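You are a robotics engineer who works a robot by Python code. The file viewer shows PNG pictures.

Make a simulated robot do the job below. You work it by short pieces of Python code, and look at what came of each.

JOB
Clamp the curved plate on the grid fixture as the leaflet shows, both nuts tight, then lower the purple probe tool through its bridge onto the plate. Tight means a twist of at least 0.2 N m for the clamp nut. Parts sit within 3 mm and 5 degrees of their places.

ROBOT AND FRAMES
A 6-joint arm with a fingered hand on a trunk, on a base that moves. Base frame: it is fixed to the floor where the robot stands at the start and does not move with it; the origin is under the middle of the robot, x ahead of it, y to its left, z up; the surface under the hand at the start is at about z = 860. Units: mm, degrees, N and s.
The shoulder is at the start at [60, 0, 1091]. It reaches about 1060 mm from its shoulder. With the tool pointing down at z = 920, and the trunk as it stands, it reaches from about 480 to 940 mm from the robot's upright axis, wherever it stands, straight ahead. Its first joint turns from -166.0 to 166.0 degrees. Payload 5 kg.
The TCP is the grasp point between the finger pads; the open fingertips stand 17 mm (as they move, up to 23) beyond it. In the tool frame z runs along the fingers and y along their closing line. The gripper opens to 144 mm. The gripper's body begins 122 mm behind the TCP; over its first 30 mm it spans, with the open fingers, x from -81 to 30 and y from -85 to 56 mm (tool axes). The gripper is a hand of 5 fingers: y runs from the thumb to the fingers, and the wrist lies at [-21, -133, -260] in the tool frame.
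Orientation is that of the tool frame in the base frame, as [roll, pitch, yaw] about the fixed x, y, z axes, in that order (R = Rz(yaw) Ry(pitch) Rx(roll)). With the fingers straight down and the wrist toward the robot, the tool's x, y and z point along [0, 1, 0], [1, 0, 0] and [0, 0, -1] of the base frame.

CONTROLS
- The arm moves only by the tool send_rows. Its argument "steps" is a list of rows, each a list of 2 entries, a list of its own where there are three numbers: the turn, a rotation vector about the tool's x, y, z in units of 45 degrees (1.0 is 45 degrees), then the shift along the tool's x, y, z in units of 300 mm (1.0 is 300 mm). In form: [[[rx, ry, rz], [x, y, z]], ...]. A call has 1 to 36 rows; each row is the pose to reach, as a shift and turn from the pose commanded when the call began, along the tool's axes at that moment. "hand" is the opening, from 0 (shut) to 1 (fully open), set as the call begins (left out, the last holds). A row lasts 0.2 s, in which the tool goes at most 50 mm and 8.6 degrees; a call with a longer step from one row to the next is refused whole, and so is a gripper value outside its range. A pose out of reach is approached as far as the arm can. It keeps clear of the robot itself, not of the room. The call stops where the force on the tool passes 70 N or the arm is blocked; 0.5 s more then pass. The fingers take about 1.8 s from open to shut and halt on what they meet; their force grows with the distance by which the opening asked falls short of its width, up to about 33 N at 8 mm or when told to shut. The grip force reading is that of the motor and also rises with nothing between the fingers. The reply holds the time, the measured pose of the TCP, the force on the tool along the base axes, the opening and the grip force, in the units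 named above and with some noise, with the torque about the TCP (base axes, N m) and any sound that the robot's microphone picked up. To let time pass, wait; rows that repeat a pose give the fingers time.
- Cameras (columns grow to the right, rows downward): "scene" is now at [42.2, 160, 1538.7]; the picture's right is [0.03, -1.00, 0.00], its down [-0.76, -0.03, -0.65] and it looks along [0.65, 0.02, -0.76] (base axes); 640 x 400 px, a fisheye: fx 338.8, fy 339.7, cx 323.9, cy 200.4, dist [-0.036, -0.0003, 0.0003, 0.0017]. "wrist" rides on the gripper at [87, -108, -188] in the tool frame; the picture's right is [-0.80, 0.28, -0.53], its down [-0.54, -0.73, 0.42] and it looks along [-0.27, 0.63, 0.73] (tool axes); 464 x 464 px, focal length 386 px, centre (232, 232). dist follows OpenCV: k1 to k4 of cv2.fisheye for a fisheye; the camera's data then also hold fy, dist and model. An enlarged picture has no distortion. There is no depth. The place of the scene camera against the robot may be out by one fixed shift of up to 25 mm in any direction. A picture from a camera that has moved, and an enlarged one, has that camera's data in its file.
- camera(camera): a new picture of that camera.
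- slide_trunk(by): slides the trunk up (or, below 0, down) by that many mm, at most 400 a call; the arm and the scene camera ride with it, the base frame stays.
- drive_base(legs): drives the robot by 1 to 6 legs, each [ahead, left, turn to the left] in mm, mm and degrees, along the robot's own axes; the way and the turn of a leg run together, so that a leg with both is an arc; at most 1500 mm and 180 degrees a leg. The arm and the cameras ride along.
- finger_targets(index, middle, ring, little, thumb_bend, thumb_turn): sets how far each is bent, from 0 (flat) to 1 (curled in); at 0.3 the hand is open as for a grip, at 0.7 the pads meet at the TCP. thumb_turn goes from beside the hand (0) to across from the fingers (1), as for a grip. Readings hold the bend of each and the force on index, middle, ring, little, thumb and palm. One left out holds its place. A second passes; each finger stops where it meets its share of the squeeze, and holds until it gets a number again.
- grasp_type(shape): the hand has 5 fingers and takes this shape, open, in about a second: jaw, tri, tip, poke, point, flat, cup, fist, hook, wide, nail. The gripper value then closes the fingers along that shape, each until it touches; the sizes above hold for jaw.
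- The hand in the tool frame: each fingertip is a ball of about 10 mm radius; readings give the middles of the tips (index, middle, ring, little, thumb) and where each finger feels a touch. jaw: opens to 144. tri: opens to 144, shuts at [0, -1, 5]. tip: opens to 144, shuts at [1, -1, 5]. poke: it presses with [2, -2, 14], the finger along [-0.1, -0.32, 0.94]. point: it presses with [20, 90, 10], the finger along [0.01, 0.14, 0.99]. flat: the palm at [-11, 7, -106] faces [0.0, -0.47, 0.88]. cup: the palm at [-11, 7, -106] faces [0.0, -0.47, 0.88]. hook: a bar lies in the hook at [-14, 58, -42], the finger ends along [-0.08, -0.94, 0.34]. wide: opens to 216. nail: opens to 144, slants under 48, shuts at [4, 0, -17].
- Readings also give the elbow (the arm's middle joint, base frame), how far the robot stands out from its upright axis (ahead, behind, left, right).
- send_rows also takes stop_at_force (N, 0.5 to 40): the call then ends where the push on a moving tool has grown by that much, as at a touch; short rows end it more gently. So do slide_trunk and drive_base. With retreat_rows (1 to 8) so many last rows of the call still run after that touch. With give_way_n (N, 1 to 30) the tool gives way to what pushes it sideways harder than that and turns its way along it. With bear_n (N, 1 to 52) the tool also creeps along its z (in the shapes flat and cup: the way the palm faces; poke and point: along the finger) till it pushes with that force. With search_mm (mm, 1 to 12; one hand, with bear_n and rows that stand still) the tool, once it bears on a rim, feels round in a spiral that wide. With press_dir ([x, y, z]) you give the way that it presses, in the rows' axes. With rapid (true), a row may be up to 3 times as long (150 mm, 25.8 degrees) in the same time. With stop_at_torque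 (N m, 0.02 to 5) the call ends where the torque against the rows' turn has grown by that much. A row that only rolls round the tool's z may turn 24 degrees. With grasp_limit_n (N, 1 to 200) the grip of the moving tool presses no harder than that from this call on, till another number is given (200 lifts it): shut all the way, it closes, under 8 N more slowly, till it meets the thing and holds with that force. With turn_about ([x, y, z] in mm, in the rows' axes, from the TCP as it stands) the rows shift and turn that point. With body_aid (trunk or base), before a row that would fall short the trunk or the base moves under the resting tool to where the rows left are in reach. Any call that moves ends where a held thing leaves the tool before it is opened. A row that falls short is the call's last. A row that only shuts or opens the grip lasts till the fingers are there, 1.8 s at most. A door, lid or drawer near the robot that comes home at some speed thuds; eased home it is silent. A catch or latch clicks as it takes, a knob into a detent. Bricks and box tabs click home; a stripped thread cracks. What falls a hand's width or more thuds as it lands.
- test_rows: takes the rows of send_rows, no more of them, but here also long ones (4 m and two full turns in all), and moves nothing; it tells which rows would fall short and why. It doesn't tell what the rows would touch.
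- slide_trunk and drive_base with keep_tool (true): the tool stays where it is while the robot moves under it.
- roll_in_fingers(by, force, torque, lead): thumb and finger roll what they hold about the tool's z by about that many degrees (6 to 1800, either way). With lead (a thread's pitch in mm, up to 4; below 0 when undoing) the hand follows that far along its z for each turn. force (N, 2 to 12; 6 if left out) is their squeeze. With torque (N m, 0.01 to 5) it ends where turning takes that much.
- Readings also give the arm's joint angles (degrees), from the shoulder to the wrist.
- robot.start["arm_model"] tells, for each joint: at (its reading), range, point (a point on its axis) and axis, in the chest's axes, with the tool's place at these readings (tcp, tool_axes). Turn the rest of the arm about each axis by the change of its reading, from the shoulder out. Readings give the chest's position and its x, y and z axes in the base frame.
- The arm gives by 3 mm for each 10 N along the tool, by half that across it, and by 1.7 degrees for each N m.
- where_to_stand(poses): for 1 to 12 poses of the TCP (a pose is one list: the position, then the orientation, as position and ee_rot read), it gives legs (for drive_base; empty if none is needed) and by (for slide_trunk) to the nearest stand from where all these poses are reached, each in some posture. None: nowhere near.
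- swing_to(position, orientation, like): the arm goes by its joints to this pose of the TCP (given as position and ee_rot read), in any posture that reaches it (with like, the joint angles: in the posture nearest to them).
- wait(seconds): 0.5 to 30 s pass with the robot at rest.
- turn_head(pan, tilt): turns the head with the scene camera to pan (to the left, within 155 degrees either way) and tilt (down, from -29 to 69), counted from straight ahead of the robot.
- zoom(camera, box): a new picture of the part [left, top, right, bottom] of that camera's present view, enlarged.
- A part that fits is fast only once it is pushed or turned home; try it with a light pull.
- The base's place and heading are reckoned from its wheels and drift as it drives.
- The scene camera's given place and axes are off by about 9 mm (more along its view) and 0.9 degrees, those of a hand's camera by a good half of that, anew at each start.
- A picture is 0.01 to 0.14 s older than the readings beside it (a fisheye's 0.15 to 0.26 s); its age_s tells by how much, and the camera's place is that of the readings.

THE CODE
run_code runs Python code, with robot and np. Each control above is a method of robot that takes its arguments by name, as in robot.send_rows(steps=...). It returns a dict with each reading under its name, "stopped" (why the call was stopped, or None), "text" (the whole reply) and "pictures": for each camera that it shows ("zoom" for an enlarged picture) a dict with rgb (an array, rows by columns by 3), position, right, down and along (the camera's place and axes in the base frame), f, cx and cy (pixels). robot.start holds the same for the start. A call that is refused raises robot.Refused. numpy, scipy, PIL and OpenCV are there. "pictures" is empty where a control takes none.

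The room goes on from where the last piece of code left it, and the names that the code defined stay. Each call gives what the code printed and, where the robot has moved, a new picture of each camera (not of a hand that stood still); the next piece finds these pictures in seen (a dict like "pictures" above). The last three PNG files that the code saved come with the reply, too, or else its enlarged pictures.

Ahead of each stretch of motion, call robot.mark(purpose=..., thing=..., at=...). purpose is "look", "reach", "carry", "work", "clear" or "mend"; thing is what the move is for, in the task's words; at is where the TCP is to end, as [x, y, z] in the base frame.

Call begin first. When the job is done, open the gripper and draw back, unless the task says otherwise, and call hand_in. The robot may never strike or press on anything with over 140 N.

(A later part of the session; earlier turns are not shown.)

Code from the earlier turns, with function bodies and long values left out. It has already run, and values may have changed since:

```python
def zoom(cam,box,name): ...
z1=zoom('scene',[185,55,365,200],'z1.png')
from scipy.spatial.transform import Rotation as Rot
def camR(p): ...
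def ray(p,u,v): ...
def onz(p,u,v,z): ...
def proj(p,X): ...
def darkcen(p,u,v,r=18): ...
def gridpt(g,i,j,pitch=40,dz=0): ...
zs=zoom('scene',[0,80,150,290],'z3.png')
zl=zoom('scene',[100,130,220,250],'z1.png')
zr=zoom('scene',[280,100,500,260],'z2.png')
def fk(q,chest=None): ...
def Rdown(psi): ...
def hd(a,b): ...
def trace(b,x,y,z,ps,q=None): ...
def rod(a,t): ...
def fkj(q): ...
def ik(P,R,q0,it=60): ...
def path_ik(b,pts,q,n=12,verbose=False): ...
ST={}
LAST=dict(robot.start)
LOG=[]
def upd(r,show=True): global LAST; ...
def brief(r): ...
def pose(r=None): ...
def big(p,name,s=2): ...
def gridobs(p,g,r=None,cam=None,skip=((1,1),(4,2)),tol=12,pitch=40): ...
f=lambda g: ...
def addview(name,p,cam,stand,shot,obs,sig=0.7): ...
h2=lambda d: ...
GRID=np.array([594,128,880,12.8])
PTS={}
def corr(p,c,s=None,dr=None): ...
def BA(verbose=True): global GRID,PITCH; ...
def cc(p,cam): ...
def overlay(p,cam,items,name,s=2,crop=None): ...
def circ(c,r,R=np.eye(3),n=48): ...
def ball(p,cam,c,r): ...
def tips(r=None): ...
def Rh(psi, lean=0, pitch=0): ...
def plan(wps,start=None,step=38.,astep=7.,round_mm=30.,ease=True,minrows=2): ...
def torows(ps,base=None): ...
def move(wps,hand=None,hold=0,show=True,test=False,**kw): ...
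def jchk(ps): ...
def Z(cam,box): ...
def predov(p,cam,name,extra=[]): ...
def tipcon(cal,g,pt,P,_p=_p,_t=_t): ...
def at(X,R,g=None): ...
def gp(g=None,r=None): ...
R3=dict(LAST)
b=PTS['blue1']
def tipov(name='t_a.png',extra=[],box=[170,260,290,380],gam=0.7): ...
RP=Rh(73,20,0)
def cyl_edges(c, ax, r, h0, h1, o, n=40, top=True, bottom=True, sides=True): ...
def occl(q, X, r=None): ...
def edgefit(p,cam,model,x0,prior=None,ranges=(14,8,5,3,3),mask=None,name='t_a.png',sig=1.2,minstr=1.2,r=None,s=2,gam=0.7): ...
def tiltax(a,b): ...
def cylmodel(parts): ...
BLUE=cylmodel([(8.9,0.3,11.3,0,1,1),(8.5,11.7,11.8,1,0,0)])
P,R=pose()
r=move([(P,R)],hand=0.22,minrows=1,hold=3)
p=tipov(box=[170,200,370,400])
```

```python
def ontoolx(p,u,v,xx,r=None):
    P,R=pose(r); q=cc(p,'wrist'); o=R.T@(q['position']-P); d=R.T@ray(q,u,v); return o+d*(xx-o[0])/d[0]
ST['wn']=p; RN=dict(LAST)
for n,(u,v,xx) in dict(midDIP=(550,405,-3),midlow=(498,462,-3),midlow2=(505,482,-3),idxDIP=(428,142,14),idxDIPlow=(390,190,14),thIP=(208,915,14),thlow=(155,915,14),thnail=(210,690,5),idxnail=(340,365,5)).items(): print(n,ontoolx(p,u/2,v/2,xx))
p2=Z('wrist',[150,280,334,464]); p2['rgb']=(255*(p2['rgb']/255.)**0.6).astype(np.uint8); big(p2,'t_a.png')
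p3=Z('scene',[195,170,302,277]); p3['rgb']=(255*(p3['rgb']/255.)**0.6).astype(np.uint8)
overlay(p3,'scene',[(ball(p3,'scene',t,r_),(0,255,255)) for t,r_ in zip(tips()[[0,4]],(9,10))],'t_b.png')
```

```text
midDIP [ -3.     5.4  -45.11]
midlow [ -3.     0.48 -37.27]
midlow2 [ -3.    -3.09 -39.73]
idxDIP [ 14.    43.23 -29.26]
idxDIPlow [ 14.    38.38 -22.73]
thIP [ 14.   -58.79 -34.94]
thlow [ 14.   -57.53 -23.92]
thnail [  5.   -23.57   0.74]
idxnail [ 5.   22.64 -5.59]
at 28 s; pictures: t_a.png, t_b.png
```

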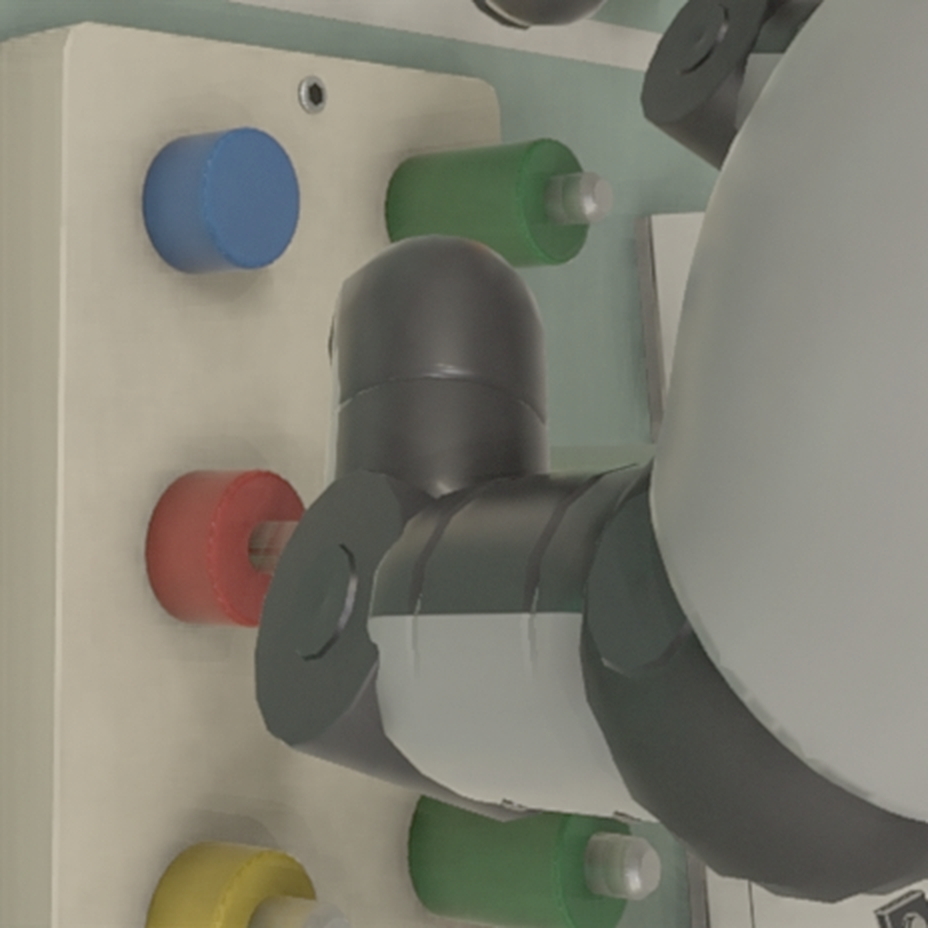

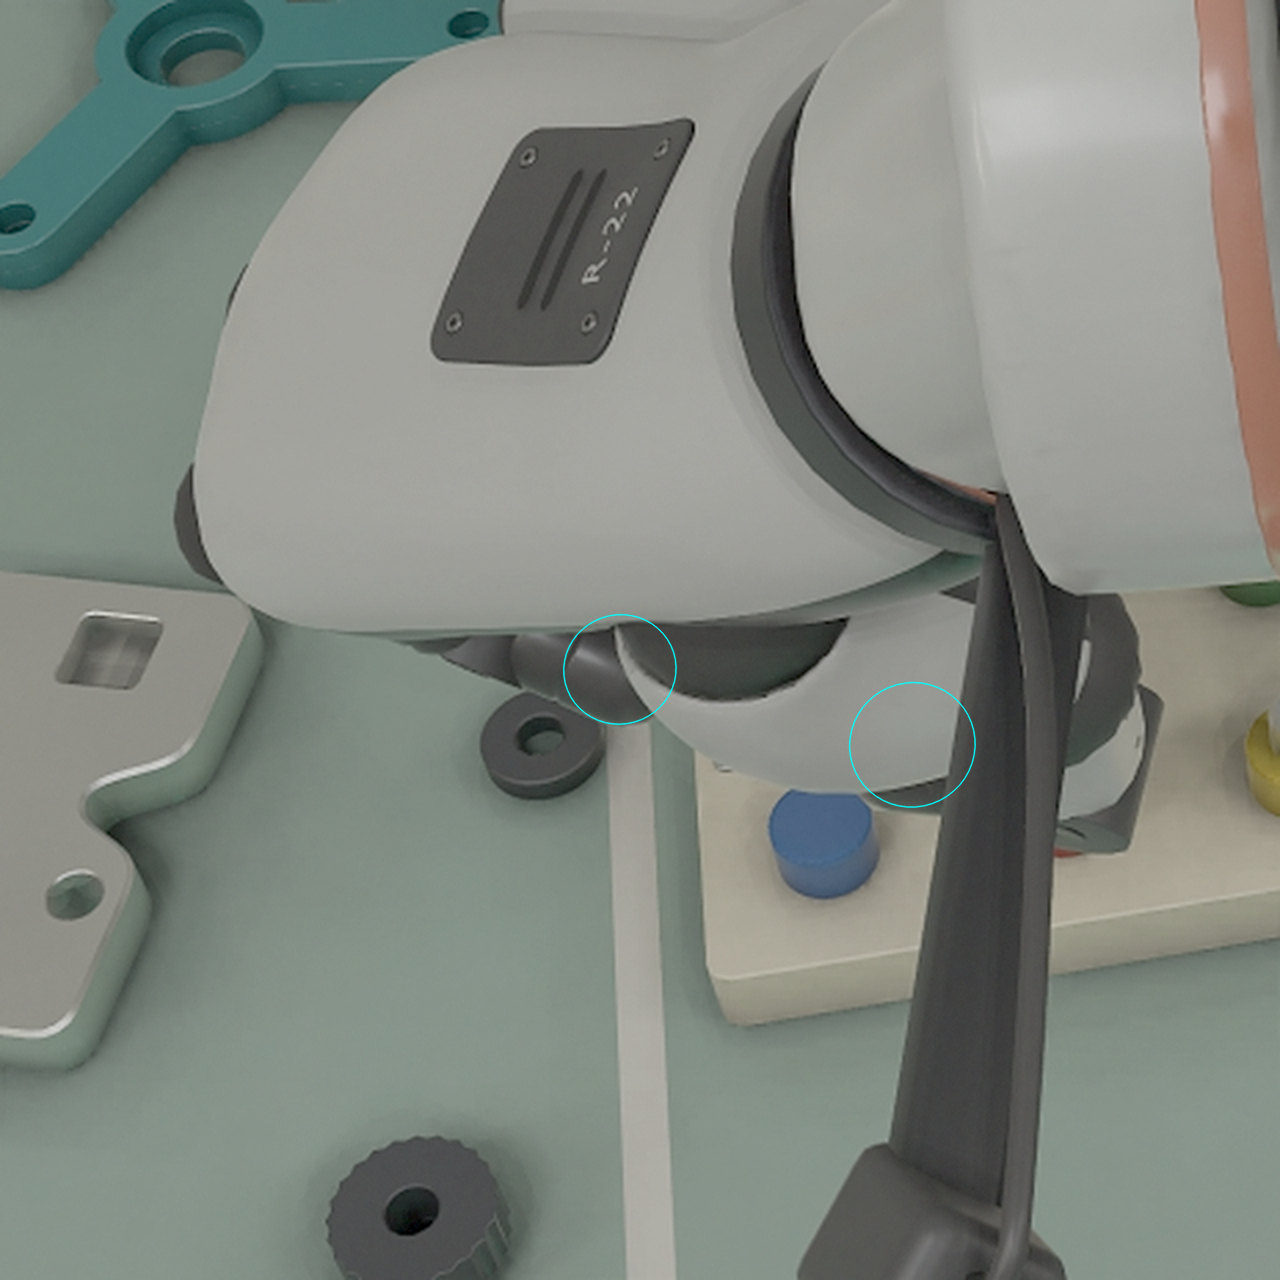

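```python
def handmodel(shape,w):
    C=[]
    def chain(n,pts,rs):
        for k in range(len(pts)-1):
            for t in np.linspace(0,1,7): C.append((n+str(k),np.array(pts[k])*(1-t)+np.array(pts[k+1])*t,rs[k]*(1-t)+rs[k+1]*t))
    if shape=='nail':
        yi=w/2+9.5; yt=-(w/2+10.5)
        chain('idx',[(3,yi,-15.6),(4,yi+17,-29),(6,yi*0.5+44,-58),(8,38,-98)],[9.5,11,11.5,13])
        chain('th',[(2,yt,-18),(2,yt-31,-35),(2,yt*0.5-45,-75),(5,-40,-135)],[11,14,16,30])
    else:
        yi=w/2+9; yt=-(w/2+10)
        chain('idx',[(0.5,yi,6),(3,yi+9,-17),(6,yi*0.55+32,-48),(8,36,-95)],[10,11,11.5,13])
        chain('th',[(0,yt,5),(1,yt-10,-28),(2,yt*0.5-36,-62),(5,-40,-135)],[11.5,14,16,30])
    chain('mid',[(-12.5,-5,-67),(-13,7,-45),(-15,41,-43),(-16,35,-92)],[9.5,10.5,11.5,12])
    chain('ring',[(-35.5,-9.5,-78),(-36,3,-54),(-38,37,-49),(-39,33,-95)],[9.5,10.5,11.5,12])
    chain('lit',[(-51,-12,-88),(-55,0,-64),(-63,31,-59),(-68,25,-105)],[9.5,10.5,11.5,12])
    chain('palm',[(5,30,-105),(-60,20,-115),(-45,-40,-170),(-5,-40,-170),(-21,-90,-205),(-21,-133,-260)],[24,22,35,35,45,55])
    chain('cam',[(87,-108,-188),(20,-90,-205)],[26,12])
    return [c[0] for c in C],np.array([c[1] for c in C],float),np.array([c[2] for c in C])
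U=lambda: np.array([np.sin(np.radians(GRID[3])),-np.cos(np.radians(GRID[3])),0]); V=lambda: np.array([np.cos(np.radians(GRID[3])),np.sin(np.radians(GRID[3])),0])
def fx(u,v,h=0): return GRID[:3]+U()*u+V()*v+[0,0,h]
TZ=875.4; TAB=860.3
OBS={}
def cyl(n,xy,r,ztop): OBS[n]=(np.array(xy[:2],float),r,ztop)
for n in ('blue1','blue2','red','yel'): cyl(n,PTS[n],9,TZ+12)
cyl('red_',PTS['red'],3,TZ+21); cyl('yel_',PTS['yel'],4,TZ+21); cyl('bush',PTS['bush'],12,TZ+9)
for n in ('g1','g2'): cyl(n,PTS[n],8.2,TZ+22); cyl(n+'_',PTS[n],3,TZ+31)
for n in ('p1','p2'): cyl(n,PTS[n],8.2,TZ+51); cyl(n+'_',PTS[n],4,TZ+61)
cyl('probe',(577.5,311),12,TZ+66); cyl('studL',fx(-60,-20),4,GRID[2]+54); cyl('studR',fx(60,20),4,GRID[2]+54)
qs=cc(z1,'scene'); LEAF=dict(grid=[onz(qs,121,564,860),onz(qs,607,491,860)]); qs=cc(zs,'scene'); LEAF['servo']=[onz(qs,331,381,860),onz(qs,631,343,860)]
qs=cc(zl,'scene'); WALL=[onz(qs,350,137,860),onz(cc(zr,'scene'),385,135,860)]; print(LEAF,WALL)
def clear(P,R,shape,w,skip=(),top=4,quiet=False):
    N,C,Rr=handmodel(shape,w); X=P+C@R.T; out=[]
    for n,(xy,r_,zt) in OBS.items():
        if n.rstrip('_') in skip: continue
        d=np.hypot(np.maximum(np.linalg.norm(X[:,:2]-xy,axis=1)-r_,0),np.maximum(X[:,2]-zt,0))-Rr; k=d.argmin(); out.append((round(d[k],1),n,N[k]))
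    for n,(A,B) in LEAF.items():
        e=(B-A)/np.linalg.norm(B-A); nb=np.array([-e[1],e[0],0]); a=(X-A)@e; Y=np.c_[(X-A)@nb,X[:,2]-860]; da=np.maximum(np.maximum(-a,a-np.linalg.norm(B-A)),0)
        dd=[]
        for s0,s1 in (((0,0),(160,263)),((160,263),(190,0))):
            s0=np.array(s0,float); s1=np.array(s1,float); t=np.clip((Y-s0)@(s1-s0)/np.sum((s1-s0)**2),0,1); dd.append(np.linalg.norm(Y-s0-t[:,None]*(s1-s0),axis=1))
        d=np.hypot(np.min(dd,0),da)-Rr; k=d.argmin(); out.append((round(d[k],1),'leaf_'+n,N[k]))
    A,B=WALL; e=(B-A)/np.linalg.norm(B-A); d=-(X-A)@np.array([-e[1],e[0],0])-Rr; k=d.argmin(); out.append((round(d[k],1),'wall',N[k]))
    out.sort(); out=[(float(a),b_,c) for a,b_,c in out]
    if not quiet: print(out[:top])
    return out[0]
GN=np.array([2.7,-0.5,-16.8])
def scan(X,shape,w,g,skip,psis,leans):
    for ln in leans:
        print('  lean',ln,[ (ps,)+clear(*at(X,Rh(ps,ln),g),shape,w,skip,quiet=True) for ps in psis])
gone=[]
for n in ('blue1','red','yel','blue2'):
    gone.append(n); print(n); scan(np.r_[PTS[n][:2],TZ+11.5],'nail',28,GN,gone,(53,63,73,83),(0,12,20))
```

```text
{'grid': [array([623.4 , 499.36, 860.  ]), array([722.57,  88.29, 860.  ])], 'servo': [array([ 566.5 , 1134.67,  860.  ]), array([656.62, 718.  , 860.  ])]} [array([843.35, 750.53, 860.  ]), array([1058.57, -164.21,  860.  ])]
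blue1
  lean 0 [(53, -10.8, 'p1_', 'lit1'), (63, -7.3, 'p1_', 'lit0'), (73, -2.2, 'p1_', 'lit0'), (83, -3.2, 'red', 'th0')]
  lean 12 [(53, 1.0, 'p1_', 'lit1'), (63, 5.3, 'p1_', 'lit1'), (73, 2.6, 'red', 'th0'), (83, -2.2, 'red', 'th0')]
  lean 20 [(53, 11.2, 'p1_', 'lit1'), (63, 8.1, 'red', 'th0'), (73, 3.2, 'red', 'th0'), (83, -1.6, 'red', 'th0')]
red
  lean 0 [(53, -10.4, 'p1', 'ring1'), (63, -11.5, 'p1', 'ring1'), (73, -11.3, 'p1', 'ring1'), (83, -11.0, 'p1', 'ring1')]
  lean 12 [(53, -11.6, 'p1_', 'ring2'), (63, -11.0, 'p1', 'ring1'), (73, -8.3, 'p1', 'ring1'), (83, -3.9, 'p1', 'ring1')]
  lean 20 [(53, -11.3, 'p1_', 'ring1'), (63, -5.5, 'p1', 'ring1'), (73, -1.1, 'p1', 'ring1'), (83, -2.2, 'yel', 'th0')]
yel
  lean 0 [(53, -10.8, 'p2_', 'lit1'), (63, -8.6, 'p2_', 'lit0'), (73, -1.7, 'p2_', 'lit0'), (83, -3.5, 'blue2', 'th0')]
  lean 12 [(53, -5.7, 'p1', 'idx1'), (63, 2.5, 'p1', 'mid1'), (73, 2.0, 'p1', 'mid1'), (83, -2.6, 'blue2', 'th0')]
  lean 20 [(53, -1.4, 'p1', 'idx1'), (63, 2.7, 'p1', 'mid1'), (73, 2.8, 'blue2', 'th0'), (83, -2.0, 'blue2', 'th0')]
blue2
  lean 0 [(53, -11.0, 'probe', 'lit1'), (63, -11.3, 'p2', 'ring1'), (73, -11.2, 'p2', 'ring1'), (83, -11.0, 'p2', 'ring1')]
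  lean 12 [(53, -11.6, 'p2_', 'ring2'), (63, -11.3, 'p2_', 'ring1'), (73, -9.1, 'p2', 'ring1'), (83, -5.3, 'p2', 'ring1')]
  lean 20 [(53, -11.5, 'p2_', 'ring1'), (63, -5.9, 'p2', 'ring1'), (73, -2.2, 'p2', 'ring1'), (83, -2.9, 'bush', 'th0')]
at 28 s; pictures: none, as the robot has not moved
```

```python
for n,gone in (('red',['blue1','red']),('yel',['blue1','red','yel']),('blue2',['blue1','red','yel','blue2'])):
    print(n); scan(np.r_[PTS[n][:2],TZ+11.5],'nail',28,GN,gone,(63,68,73,78),(25,30))
    scan(np.r_[PTS[n][:2],TZ+11.5],'nail',28,GN,gone,(-37,-47,-57,-67),(0,-10))
OB0=dict(OBS)
for n,(u,v) in (('blueA',(20,-20)),('red2',(20,20)),('yel2',(-20,-20)),('blueB',(-20,20))):
    print(n); scan(fx(u,v,11.5),'nail',28,GN,(),(13,28,43,58,73,88),(20,))
    cyl(n,fx(u,v),9,GRID[2]+12)
    if not n.startswith('blue'): cyl(n+'_',fx(u,v),4,GRID[2]+21)
OBS=dict(OB0)
```

```text
red
  lean 25 [(63, -1.5, 'p1', 'ring1'), (68, 0.8, 'p1', 'ring1'), (73, 2.9, 'yel', 'th0'), (78, 0.6, 'yel', 'th0')]
  lean 30 [(63, 2.6, 'p1', 'ring1'), (68, 5.2, 'p1', 'ring1'), (73, 3.2, 'yel', 'th0'), (78, 0.9, 'yel', 'th0')]
  lean 0 [(-37, 2.6, 'g2', 'idx1'), (-47, 4.2, 'yel', 'idx0'), (-57, -0.8, 'yel', 'idx0'), (-67, -5.3, 'yel_', 'idx0')]
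  lean -10 [(-37, 2.6, 'yel_', 'mid1'), (-47, 1.8, 'yel_', 'mid1'), (-57, -1.5, 'yel', 'idx0'), (-67, -7.0, 'yel_', 'idx0')]
yel
  lean 25 [(63, 3.2, 'p1', 'mid1'), (68, 4.1, 'p1', 'mid1'), (73, 3.1, 'blue2', 'th0'), (78, 0.8, 'blue2', 'th0')]
  lean 30 [(63, 4.1, 'p1', 'mid1'), (68, 5.5, 'p1', 'mid1'), (73, 3.4, 'blue2', 'th0'), (78, 1.1, 'blue2', 'th0')]
  lean 0 [(-37, -9.8, 'p2', 'idx1'), (-47, -3.1, 'p2', 'idx1'), (-57, -0.8, 'blue2', 'idx0'), (-67, -4.3, 'blue2', 'idx0')]
  lean -10 [(-37, -5.5, 'p2', 'idx1'), (-47, 3.2, 'blue2', 'idx0'), (-57, -1.5, 'blue2', 'idx0'), (-67, -4.5, 'blue2', 'idx0')]
blue2
  lean 25 [(63, -2.2, 'p2', 'ring1'), (68, -0.1, 'p2', 'ring1'), (73, 0.8, 'bush', 'th0'), (78, -1.1, 'bush', 'th0')]
  lean 30 [(63, 1.8, 'p2', 'ring1'), (68, 3.2, 'bush', 'th0'), (73, 1.1, 'bush', 'th0'), (78, -0.9, 'bush', 'th0')]
  lean 0 [(-37, -11.8, 'probe', 'idx2'), (-47, -7.2, 'probe', 'idx1'), (-57, -1.6, 'bush', 'idx0'), (-67, -4.1, 'bush', 'idx0')]
  lean -10 [(-37, -9.7, 'probe', 'idx1'), (-47, -0.1, 'probe', 'idx1'), (-57, -1.9, 'bush', 'idx0'), (-67, -4.1, 'bush', 'idx0')]
blueA
  lean 20 [(13, -2.1, 'studR', 'ring1'), (28, 7.7, 'studR', 'ring1'), (43, 10.8, 'studR', 'lit1'), (58, 14.8, 'studR', 'lit1'), (73, 9.9, 'studL', 'idx2'), (88, 5.9, 'studL', 'idx1')]
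red2
  lean 20 [(13, -7.5, 'blueA', 'th0'), (28, -5.7, 'blueA', 'th0'), (43, -0.6, 'blueA', 'th0'), (58, 7.5, 'blueA', 'th0'), (73, 5.5, 'studR', 'th0'), (88, -3.7, 'studR', 'th0')]
yel2
  lean 20 [(13, 24.0, 'studL', 'palm0'), (28, 19.0, 'studL', 'palm0'), (43, 14.5, 'blueA', 'th0'), (58, 8.0, 'studL', 'idx2'), (73, 0.1, 'studL', 'idx1'), (88, -9.8, 'studL', 'idx0')]
blueB
  lean 20 [(13, -12.5, 'yel2_', 'th0'), (28, -8.5, 'yel2_', 'th0'), (43, -0.6, 'yel2', 'th0'), (58, -1.0, 'blueA', 'th0'), (73, 0.0, 'blueA', 'th0'), (88, -5.0, 'red2', 'th0')]
at 28 s; pictures: none, as the robot has not moved
```

```python
CMD=(np.array([493.2,463.5,915.9]),Rot.from_euler('xyz',[179.7,19.9,162.9],degrees=True).as_matrix()); CMDOK=True; TRK=[]
def move(wps,hand=None,hold=0,show=True,test=False,usecmd=False,**kw):
    global CMD,CMDOK
    pk={k:kw.pop(k) for k in ('step','astep','round_mm','ease','minrows') if k in kw}
    base=CMD if usecmd else pose()
    ps=plan(wps,start=base,**pk); ps+= [ps[-1]]*hold; rows=torows(ps,base)
    if test: print(len(rows),robot.test_rows(steps=rows)['text'].split('\n')[0]); return ps
    if hand is not None: kw['hand']=float(hand)
    q0=LAST['joint angles']; c0=CMD
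    r=upd(robot.send_rows(steps=rows,**kw),show)
    P,R=pose()
    cs=[(c0[0]+c0[1]@(np.array(w[1])*300),c0[1]@Rot.from_rotvec(np.radians(np.array(w[0])*45)).as_matrix()) for w in rows]
    if r['stopped'] or 'bear_n' in kw or 'give_way_n' in kw: CMD=(P,R); CMDOK=bool(r['stopped'] and 'is now the measured one' in r['stopped'])
    else: CMD=cs[-1]
    TRK.append(dict(c0=c0,cs=cs,ok=CMDOK,stopped=r['stopped'],q0=q0,r=LOG[-1],kw=kw))
    if show: print('   rows',len(rows),'miss',P-ps[-1][0],np.degrees(Rot.from_matrix(R@ps[-1][1].T).as_rotvec()),'e',P-CMD[0],CMDOK,'q',r['joint angles'])
    return r
G=GN.copy(); RP=Rh(63,20); b=np.array([494.1,464.1])
robot.mark(purpose='reach',thing='blue support pin',at=[500,462,872])
r=move([at([b[0],b[1],905],RP),at([b[0],b[1],TZ+15],RP)],hand=0.2,step=14,round_mm=8,usecmd=True)
print(r['fingertips'],r['bend'],gp())
p=tipov(box=[195,255,315,375],extra=[(circ([b[0],b[1],z],9),(255,255,0)) for z in (875.4,887)])
```

```text
t 29.7 pos [503.0, 460.0, 875.4] rot [179.9, 19.9, 152.8] F [0.7, 1.0, -0.3] T [-0.05, -0.01, -0.05] w 28.1 gf 0.0 ff [0.0, 0.0, 0.0, 0.0, 0.0, 0.0]  
   | joints allow a turn about the tool's z of: [0.0, 0.0]
   rows 6 miss [ 1.29 -0.79 -0.14] [ 0.13  0.05 -0.17] e [ 1.29 -0.79 -0.14] True q [-41.9, -14.3, 0.0, 141.6, -13.4, 13.5, -22.1]
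[[2.8, 24.4, -15.6], [-12.2, -5.8, -67.4], [-36.1, -10.4, -78.7], [-50.9, -12.0, -88.3], [3.2, -26.8, -17.8]] [0.71, 0.93, 0.95, 0.96, 0.48, 1.0] [495.41 463.3  890.28]
at 30 s; pictures: scene, wrist, t_a.png
```

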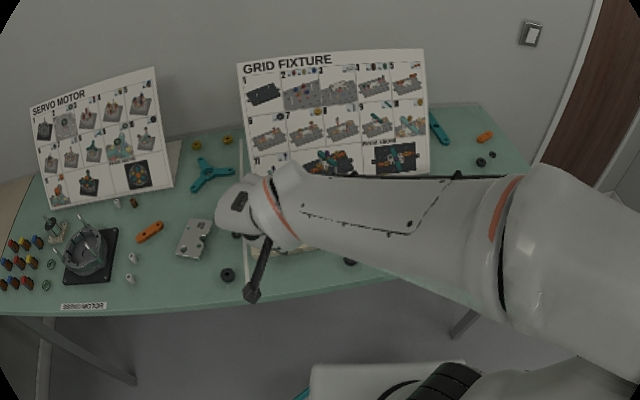

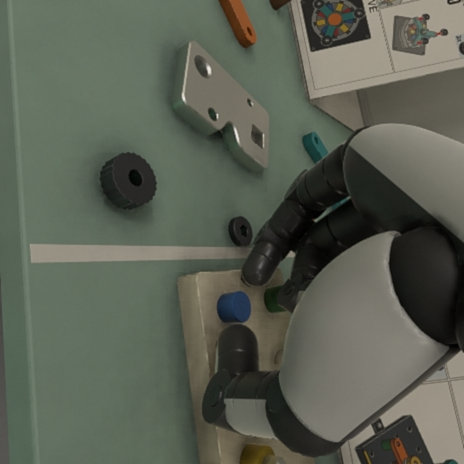

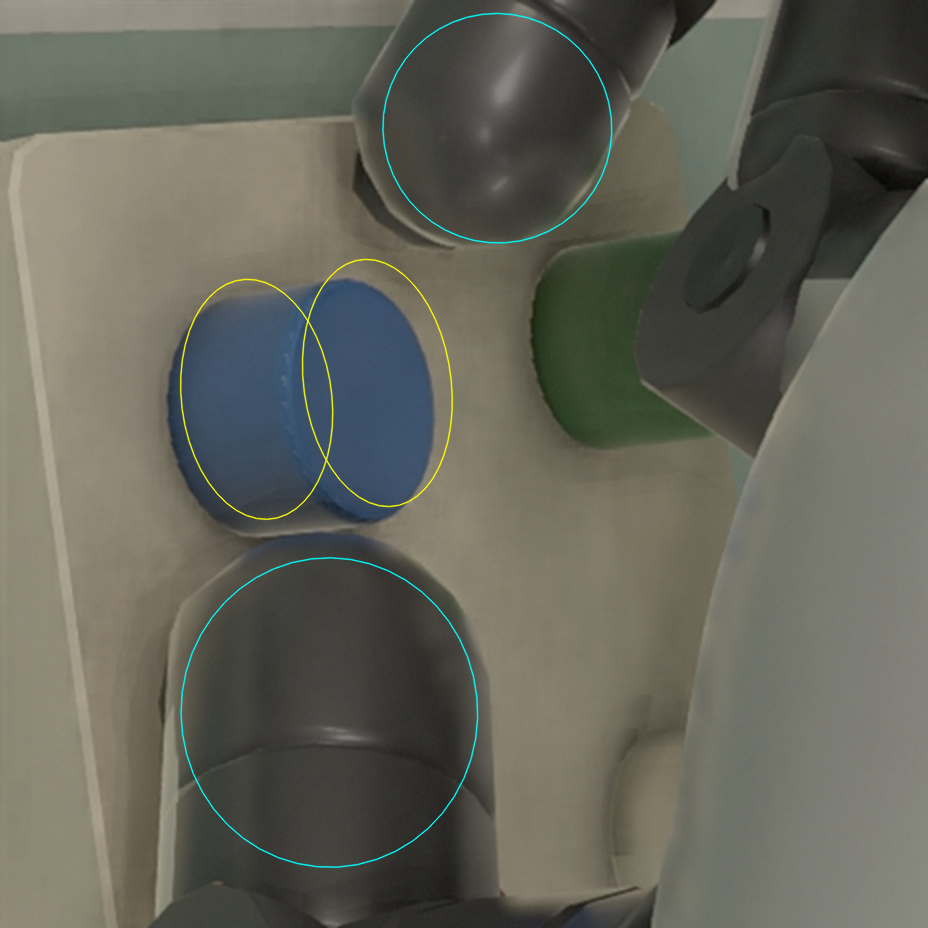

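```python
def occl(q,X,r=None):
    r=r or LAST; P,R=pose(r); t=tips(r); o=q['position']; hid=np.zeros(len(X),bool)
    if r['shape']=='nail' and r['gripper_width']<48: bs=[(t[4]+R@[0,1,1],11.5),(t[4]+R@[0,-10,-5],12),(t[4]+R@[0,-20,-10],12.5),(t[4]+R@[0,-31,-17],16),(t[0]+R@[0,-0.5,1],10.2)]
    else: bs=[(t[4]+R@[0,0,1.5],11.5),(t[4]+R@[1,-6,-12],13),(t[4]+R@[1,-12,-25],14),(t[4]+R@[1,-17,-38],15),(t[0],9.3)]
    bs+=[(P+R@[2,-52,-62],20),(P+R@[4,-45,-90],27),(P+R@[4,-42,-115],27)]
    d=X-o; L=np.linalg.norm(d,axis=1); d=d/L[:,None]
    for c,rr in bs:
        s=d@(c-o); hid|=(np.linalg.norm(o+d*s[:,None]-c,axis=1)<rr)&(s<L+3)
    return hid
x=edgefit(p,'wrist',BLUE,[b[0]-1,b[1]-1,TZ,0,0],prior=[3,3,.3,1,1],name=None)
P,R=pose(); print('pin in tool',R.T@(x[:3]+[0,0,11.5]-P))
def down(R): return list(map(float,R.T@[0,0,-1.]))
r=move([at([x[0],x[1],TZ+10.5],RP)],step=2.5,stop_at_force=2.5)
print(r['fingertips'],gp())
```

```text
fit [492.58 462.53 875.03  -0.01   0.28] +- [0.3  0.08 0.23 0.33 0.34] n 66 med px 0.45
pin in tool [  6.01  -2.49 -14.02]
t 31.2 pos [502.2, 460.1, 874.7] rot [179.8, 19.9, 152.8] F [-0.4, 0.1, -0.2] T [0.0, 0.01, 0.01] w 29.3 gf 0.1 ff [0.1, 0.0, 0.0, 0.1, 0.1, 0.1] STOP stopped in row 5: the force on the tool changed by as much as was asked; the commanded pose now lies on the row's line, as far along as the tool got
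   | joints allow a turn about the tool's z of: [0.0, 0.0]
   | stopped in row 5: the force on the tool changed by as much as was asked; the commanded pose now lies on the row's line, as far along as the tool got
   rows 5 miss [2.01 0.89 3.66] [ 0.21  0.   -0.13] e [0. 0. 0.] False q [-42.0, -14.4, 0.0, 141.9, -14.0, 13.2, -21.3]
[[2.2, 25.2, -15.8], [-12.2, -5.8, -67.4], [-36.1, -10.4, -78.7], [-50.9, -12.0, -88.3], [3.2, -26.8, -17.8]] [494.6  463.38 889.58]
at 31 s; pictures: scene, wrist
```

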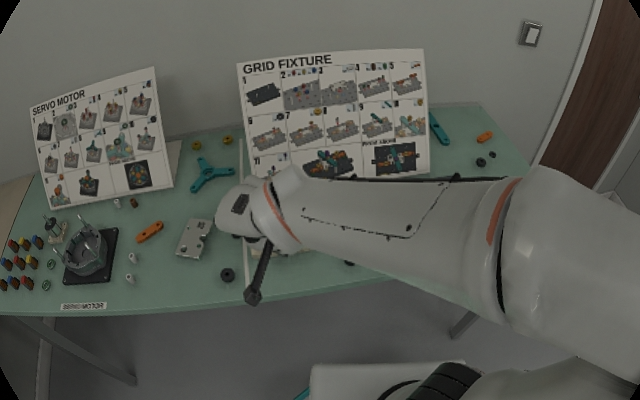

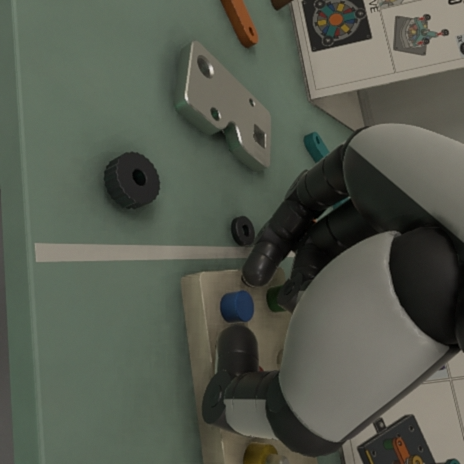

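```python
P,R=pose()
r=move([(P+[-1.8,-0.7,0],R)],minrows=1,hold=5,hand=0,grasp_limit_n=5,bear_n=3,press_dir=down(R))
print(r['fingertips'],r['bend'],gp())
p=Z('wrist',[195,255,315,375])
x=edgefit(p,'wrist',BLUE,[x[0],x[1],TZ,0,0],prior=[3,3,1,10,10])
```

```text
t 32.9 pos [501.1, 460.4, 874.1] rot [179.8, 19.9, 152.8] F [0.7, 1.5, 2.5] T [0.03, 0.02, -0.01] w 13.3 gf 4.8 ff [5.3, 0.1, 0.0, 0.0, 3.7, 0.0]  
   | mean force: [0.71, 0.72, 2.24]
   | touch: [[4.2, 7.3, -14.4], -, -, -, [2.9, -9.8, -15.0]]
   | joints allow a turn about the tool's z of: [0.0, 0.0]
   rows 6 miss [ 0.7  1.  -0.6] [ 0. -0. -0.] e [0. 0. 0.] False q [-42.2, -14.5, 0.0, 142.1, -14.6, 13.1, -20.5]
[[4.1, 15.9, -16.1], [-12.4, -5.5, -77.8], [-35.5, -10.0, -86.7], [-51.0, -9.9, -95.1], [3.4, -18.6, -18.0]] [0.73, 0.97, 0.99, 1.0, 0.51, 1.0] [493.5  463.68 888.98]
fit [494.36 463.82 875.85  -1.19  -0.39] +- [0.64 0.19 0.48 0.46 0.69] n 44 med px 0.47
at 33 s; pictures: scene, wrist, t_a.png
```

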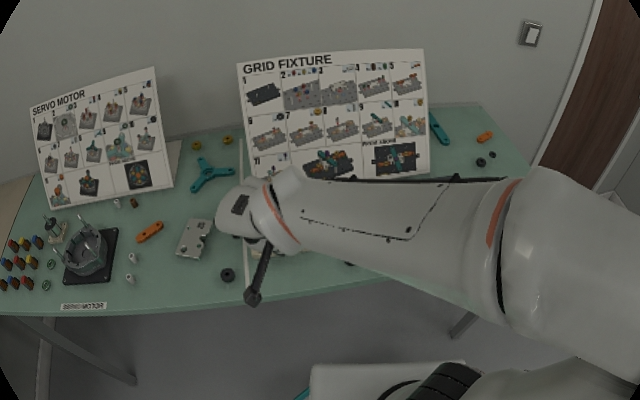

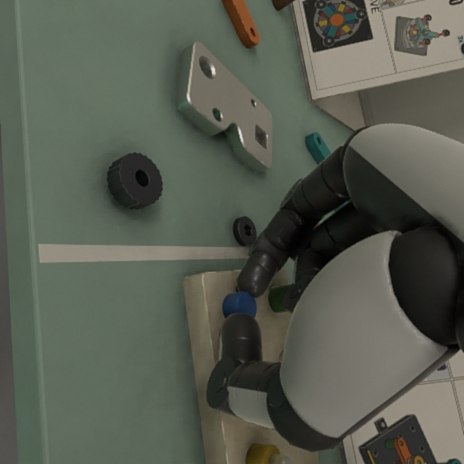

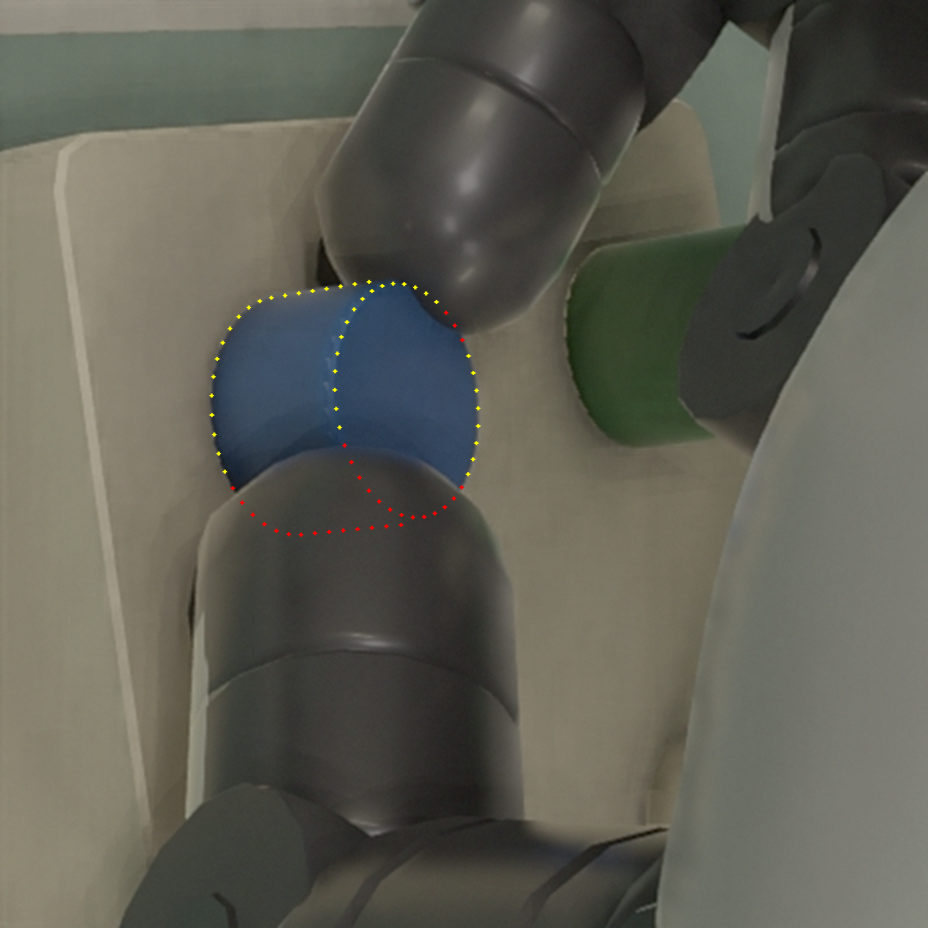

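```python
robot.mark(purpose='carry',thing='blue support pin',at=[610,150,880])
P,R=pose()
r=move([(P+[0,0,7],R)],step=5)
print(r['fingertips'],r['bend'],gp())
p=Z('wrist',[195,255,315,375]); P2,R2_=pose()
x=edgefit(p,'wrist',BLUE,np.r_[x[:3]+P2-P,0,0],prior=[3,3,1,10,10])
```

```text
t 34.2 pos [500.4, 459.9, 880.8] rot [179.9, 19.9, 152.8] F [0.1, 1.9, 0.3] T [0.01, 0.0, -0.01] w 11.2 gf 3.0 ff [2.4, 0.0, 0.0, 0.0, 1.0, 0.1]  
   | touch: [[4.6, 7.3, -10.3], -, -, -, [5.2, -9.7, -7.6]]
   | joints allow a turn about the tool's z of: [0.0, 0.0]
   rows 4 miss [-0.7 -0.5 -0.3] [-0.08  0.04 -0.03] e [-0.7 -0.5 -0.3] False q [-42.1, -15.3, 0.0, 141.7, -13.5, 14.3, -22.3]
[[4.0, 14.4, -15.9], [-12.4, -5.5, -77.8], [-35.7, -8.1, -86.8], [-52.0, -10.3, -95.1], [3.6, -18.3, -18.8]] [0.74, 0.98, 0.99, 1.0, 0.51, 1.0] [492.81 463.2  895.68]
fit [492.18 462.29 882.46   3.02   7.49] +- [1.23 0.35 0.89 1.31 1.28] n 19 med px 0.63
at 34 s; pictures: scene, wrist, t_a.png
```

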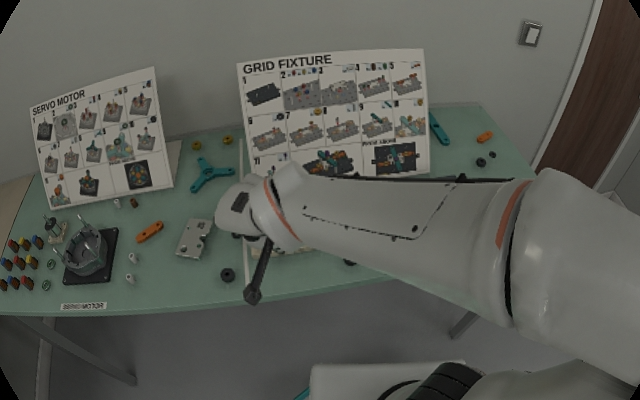

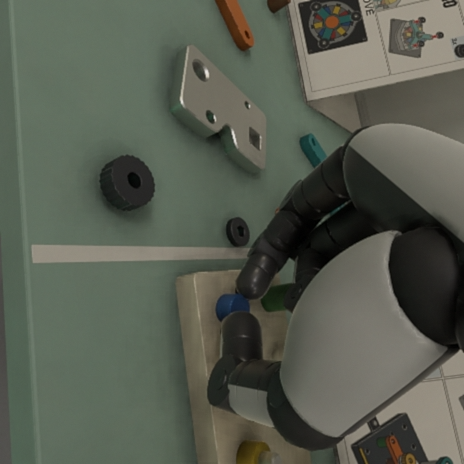

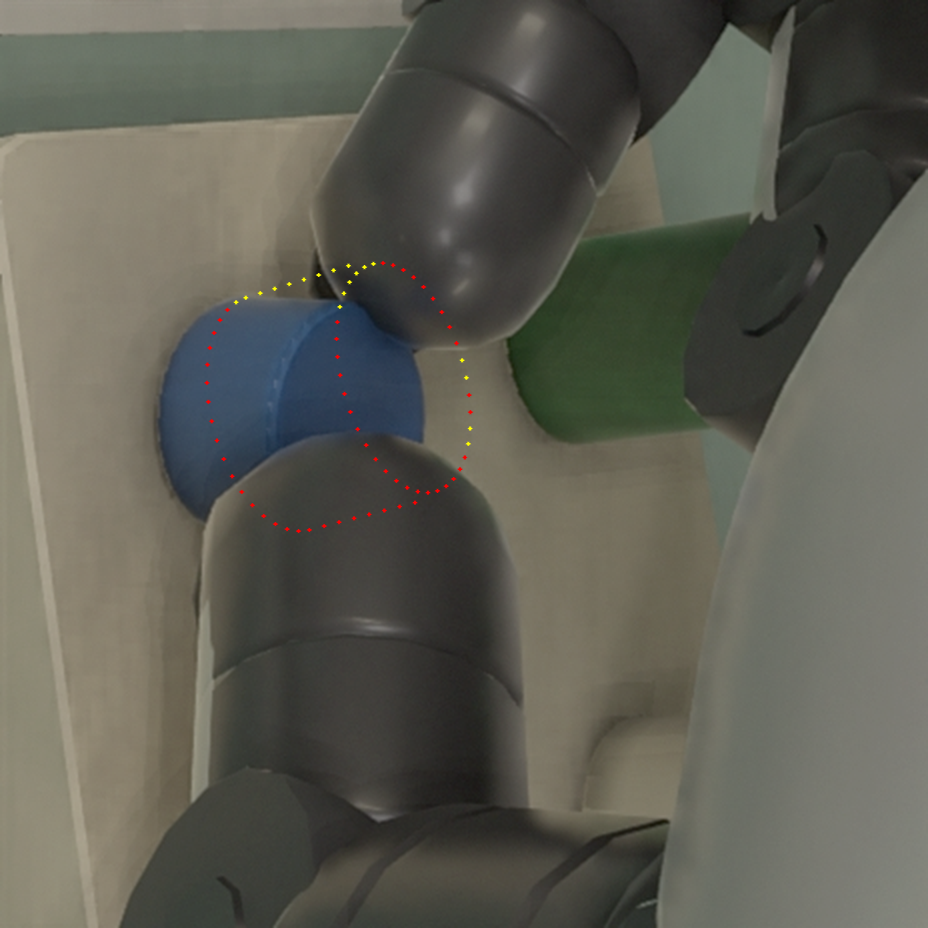

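```python
robot.mark(purpose='mend',thing='blue support pin',at=[499,462,873])
G=np.array([3.6,-1.2,-17.0]); b=np.array([493.8,463.5]); RP=Rh(63,15,3.5)
print(clear(*at([b[0],b[1],TZ+12],RP),'nail',26,('blue1',)))
P,R=pose()
r=move([(P,R)],hand=0.18,minrows=1,hold=1,show=False)
r=move([at([b[0],b[1],TZ+14],RP)],step=3,hold=1)
print(r['fingertips'],r['bend'],gp(),tips()[[0,4]])
p=Z('wrist',[195,255,315,375])
x=edgefit(p,'wrist',BLUE,[b[0],b[1],TZ,0,0],prior=[3,3,.3,10,10])
P,R=pose(); print('pin in tool',R.T@(x[:3]+[0,0,11.5]-P))
```

```text
[(6.3, 'red', 'th0'), (8.2, 'p1_', 'lit1'), (12.1, 'red_', 'th0'), (13.2, 'p1', 'lit1')]
(6.3, 'red', 'th0')
t 37.5 pos [502.6, 461.4, 873.8] rot [176.8, 15.6, 153.3] F [0.4, -0.1, 0.5] T [-0.01, 0.0, 0.02] w 26.6 gf 0.1 ff [0.1, 0.0, 0.0, 0.0, 0.5, 0.0]  
   | touch: [-, -, -, -, [10.7, -18.3, -6.5]]
   | joints allow a turn about the tool's z of: [0.0, 0.0]
   rows 6 miss [ 0.79 -0.53 -0.21] [-0.53 -0.4   0.22] e [-0.05 -1.23 -0.62] False q [-37.2, -14.6, 0.0, 142.7, 28.7, 12.7, -64.3]
[[3.3, 23.6, -16.6], [-13.1, -5.8, -66.7], [-35.1, -10.6, -79.3], [-52.0, -11.4, -86.9], [3.6, -24.3, -16.9]] [0.72, 0.93, 0.95, 0.96, 0.48, 1.0] [494.48 463.08 889.12] [[505.63 485.21 890.14]
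 [484.45 442.32 887.78]]
fit [496.26 464.06 875.72  -0.46  -0.16] +- [0.3  0.12 0.24 0.35 0.37] n 64 med px 0.41
pin in tool [  3.     0.35 -14.78]
at 38 s; pictures: scene, wrist, t_a.png
```

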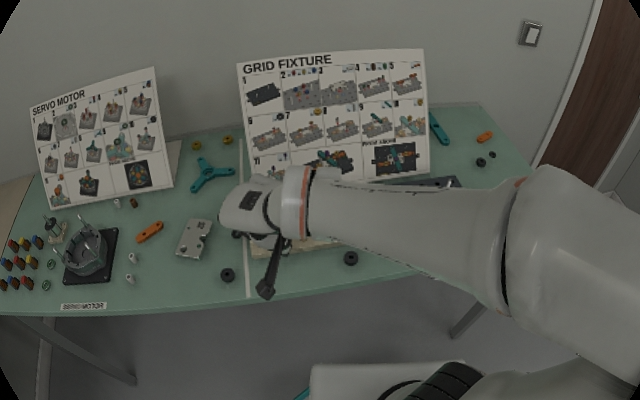

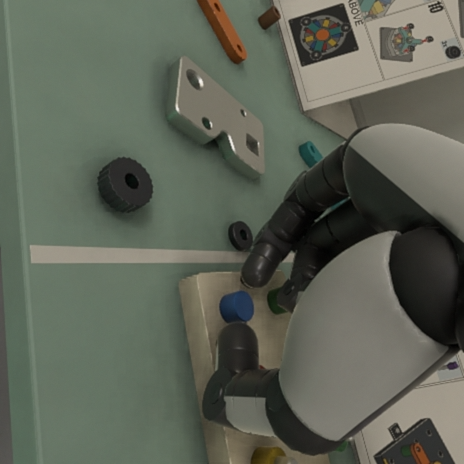

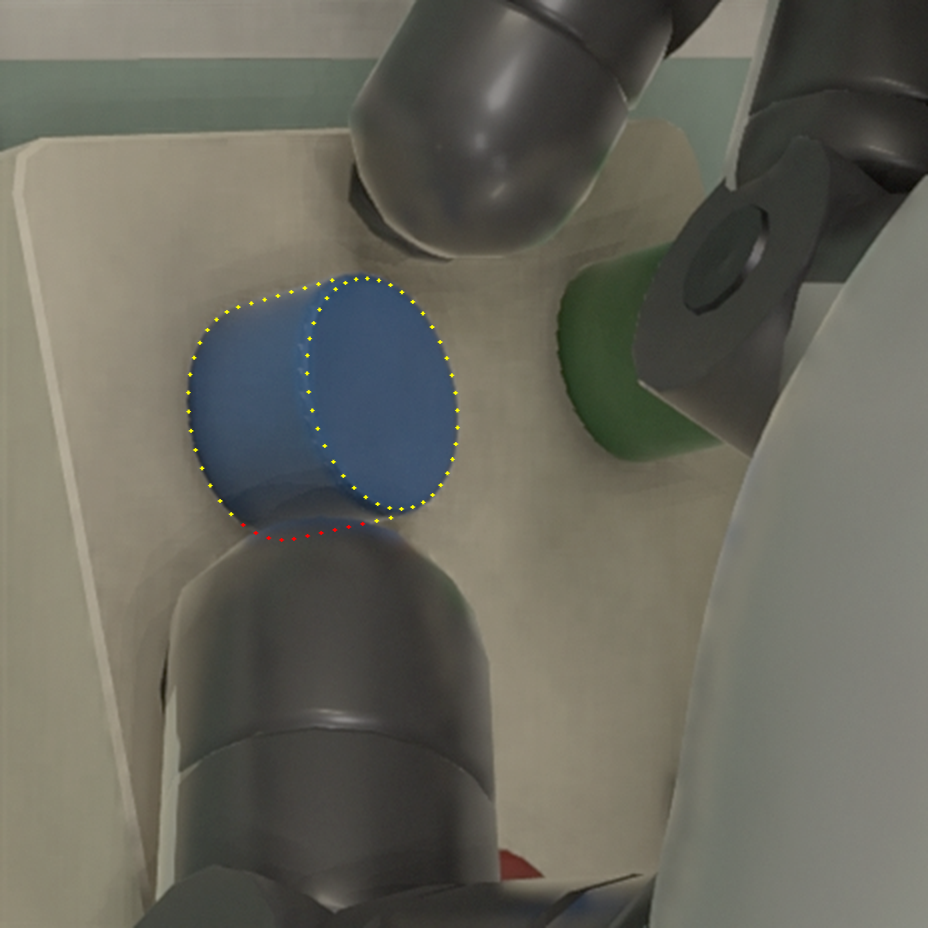

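```python
robot.mark(purpose='reach',thing='blue support pin',at=[503,463,873])
P,R=pose()
r=move([(P+R@[0,1.5,0],R)],minrows=1,hold=5,hand=0,grasp_limit_n=12,bear_n=3,press_dir=down(R))
print(r['fingertips'],r['bend'],gp(),tips()[[0,4]])
p=Z('wrist',[195,255,315,375])
x=edgefit(p,'wrist',BLUE,[x[0],x[1],TZ,0,0],prior=[3,3,1,10,10])
P,R=pose(); print('pin in tool',R.T@(x[:3]+[0,0,11.5]-P))
```

```text
t 39.2 pos [504.0, 463.7, 872.0] rot [176.8, 15.6, 153.3] F [-0.4, -1.5, 2.2] T [0.0, 0.03, 0.03] w 12.3 gf 11.8 ff [6.8, 0.0, 0.1, 0.0, 8.2, 0.1]  
   | mean force: [-0.3, -0.87, 1.33]
   | touch: [[5.9, 7.1, -17.4], -, -, -, [4.9, -11.0, -16.7]]
   | joints allow a turn about the tool's z of: [0.0, -110.0]
   rows 6 miss [ 0.75  0.95 -1.88] [ 0.  0. -0.] e [0. 0. 0.] False q [-37.2, -14.1, 0.0, 142.5, 29.7, 12.4, -65.1]
[[3.8, 14.2, -15.7], [-11.9, -5.1, -77.3], [-34.3, -9.9, -87.8], [-50.6, -9.5, -96.2], [3.0, -19.9, -18.3]] [0.74, 0.98, 0.99, 1.0, 0.5, 1.0] [495.88 465.38 887.32] [[502.75 479.22 886.84]
 [487.91 448.41 887.72]]
fit [493.16 465.17 875.31  -0.01   0.88] +- [0.54 0.21 0.44 0.39 0.59] n 48 med px 0.4
pin in tool [  5.98  -2.6  -17.22]
at 39 s; pictures: scene, wrist, t_a.png
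```

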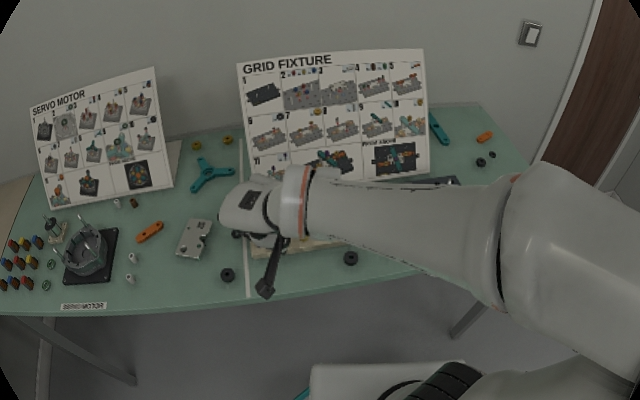

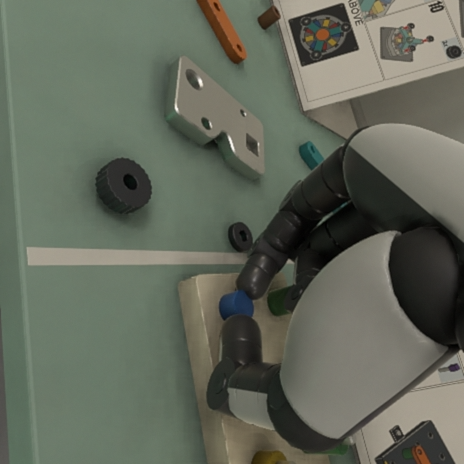

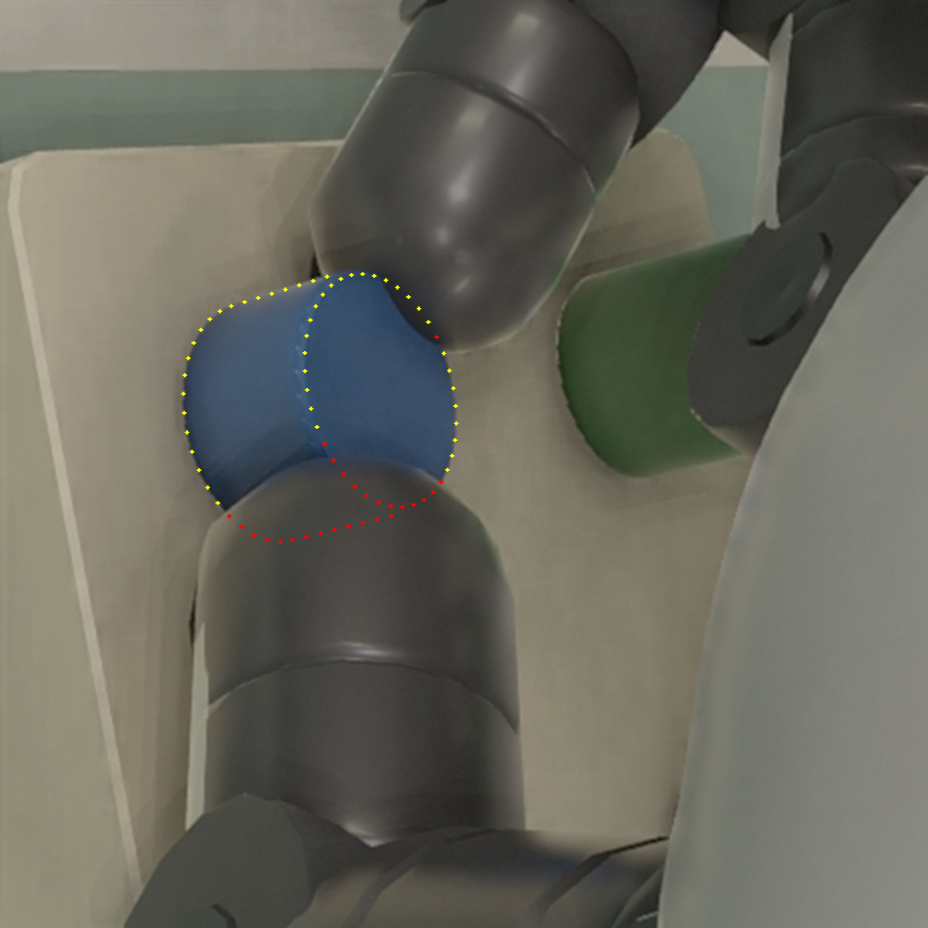

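```python
def camchk(p):
    P,R=pose(); print('cam in tool',R.T@(p['position']-P),(R.T@camR(p)).T.round(4).tolist(),p['age_s'])
camchk(p); camchk(seen['wrist'])
robot.mark(purpose='carry',thing='blue support pin',at=[610,150,880])
P,R=pose()
r=move([(P+[-0.3,-0.8,7],R)],step=5)
print(r['fingertips'],r['bend'],gp())
p=Z('wrist',[195,255,315,375]); P2,R2_=pose(); camchk(p)
x=edgefit(p,'wrist',BLUE,np.r_[x[:3]+P2-P,0,0],prior=[3,3,1,10,10])
```

```text
cam in tool [  89.19 -108.6  -187.93] [[-0.7956, 0.2818, -0.5364], [-0.5427, -0.7249, 0.4242], [-0.2692, 0.6286, 0.7296]] 0.017
cam in tool [  89.19 -108.6  -187.93] [[-0.7956, 0.2818, -0.5364], [-0.5427, -0.7249, 0.4242], [-0.2692, 0.6286, 0.7296]] 0.017
t 40.2 pos [502.7, 462.0, 876.3] rot [176.8, 15.6, 153.3] F [0.3, -0.5, -0.8] T [-0.01, -0.01, 0.04] w 10.7 gf 12.2 ff [9.8, 0.0, 0.1, 0.1, 9.6, 0.0]  
   | touch: [[6.5, 6.9, -16.2], -, -, -, [4.3, -10.6, -17.2]]
   | joints allow a turn about the tool's z of: [0.0, 0.0]
   rows 4 miss [-1.  -0.9 -2.7] [ 0.  0. -0.] e [-1.  -0.9 -2.7] False q [-37.3, -14.8, 0.0, 142.3, 26.7, 13.3, -62.5]
[[3.8, 14.2, -15.7], [-11.8, -3.1, -83.5], [-35.5, -5.9, -93.0], [-52.3, -7.5, -100.2], [4.0, -18.3, -18.2]] [0.74, 1.0, 1.0, 1.0, 0.5, 1.0] [494.58 463.68 891.62]
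cam in tool [  87.84 -107.37 -189.04] [[-0.7955, 0.2835, -0.5355], [-0.543, -0.7256, 0.4226], [-0.2687, 0.6269, 0.7313]] 0.018
fit [493.82 463.51 879.72  -0.23   4.78] +- [0.59 0.23 0.48 0.47 0.73] n 43 med px 0.37
at 40 s; pictures: scene, wrist, t_a.png
```

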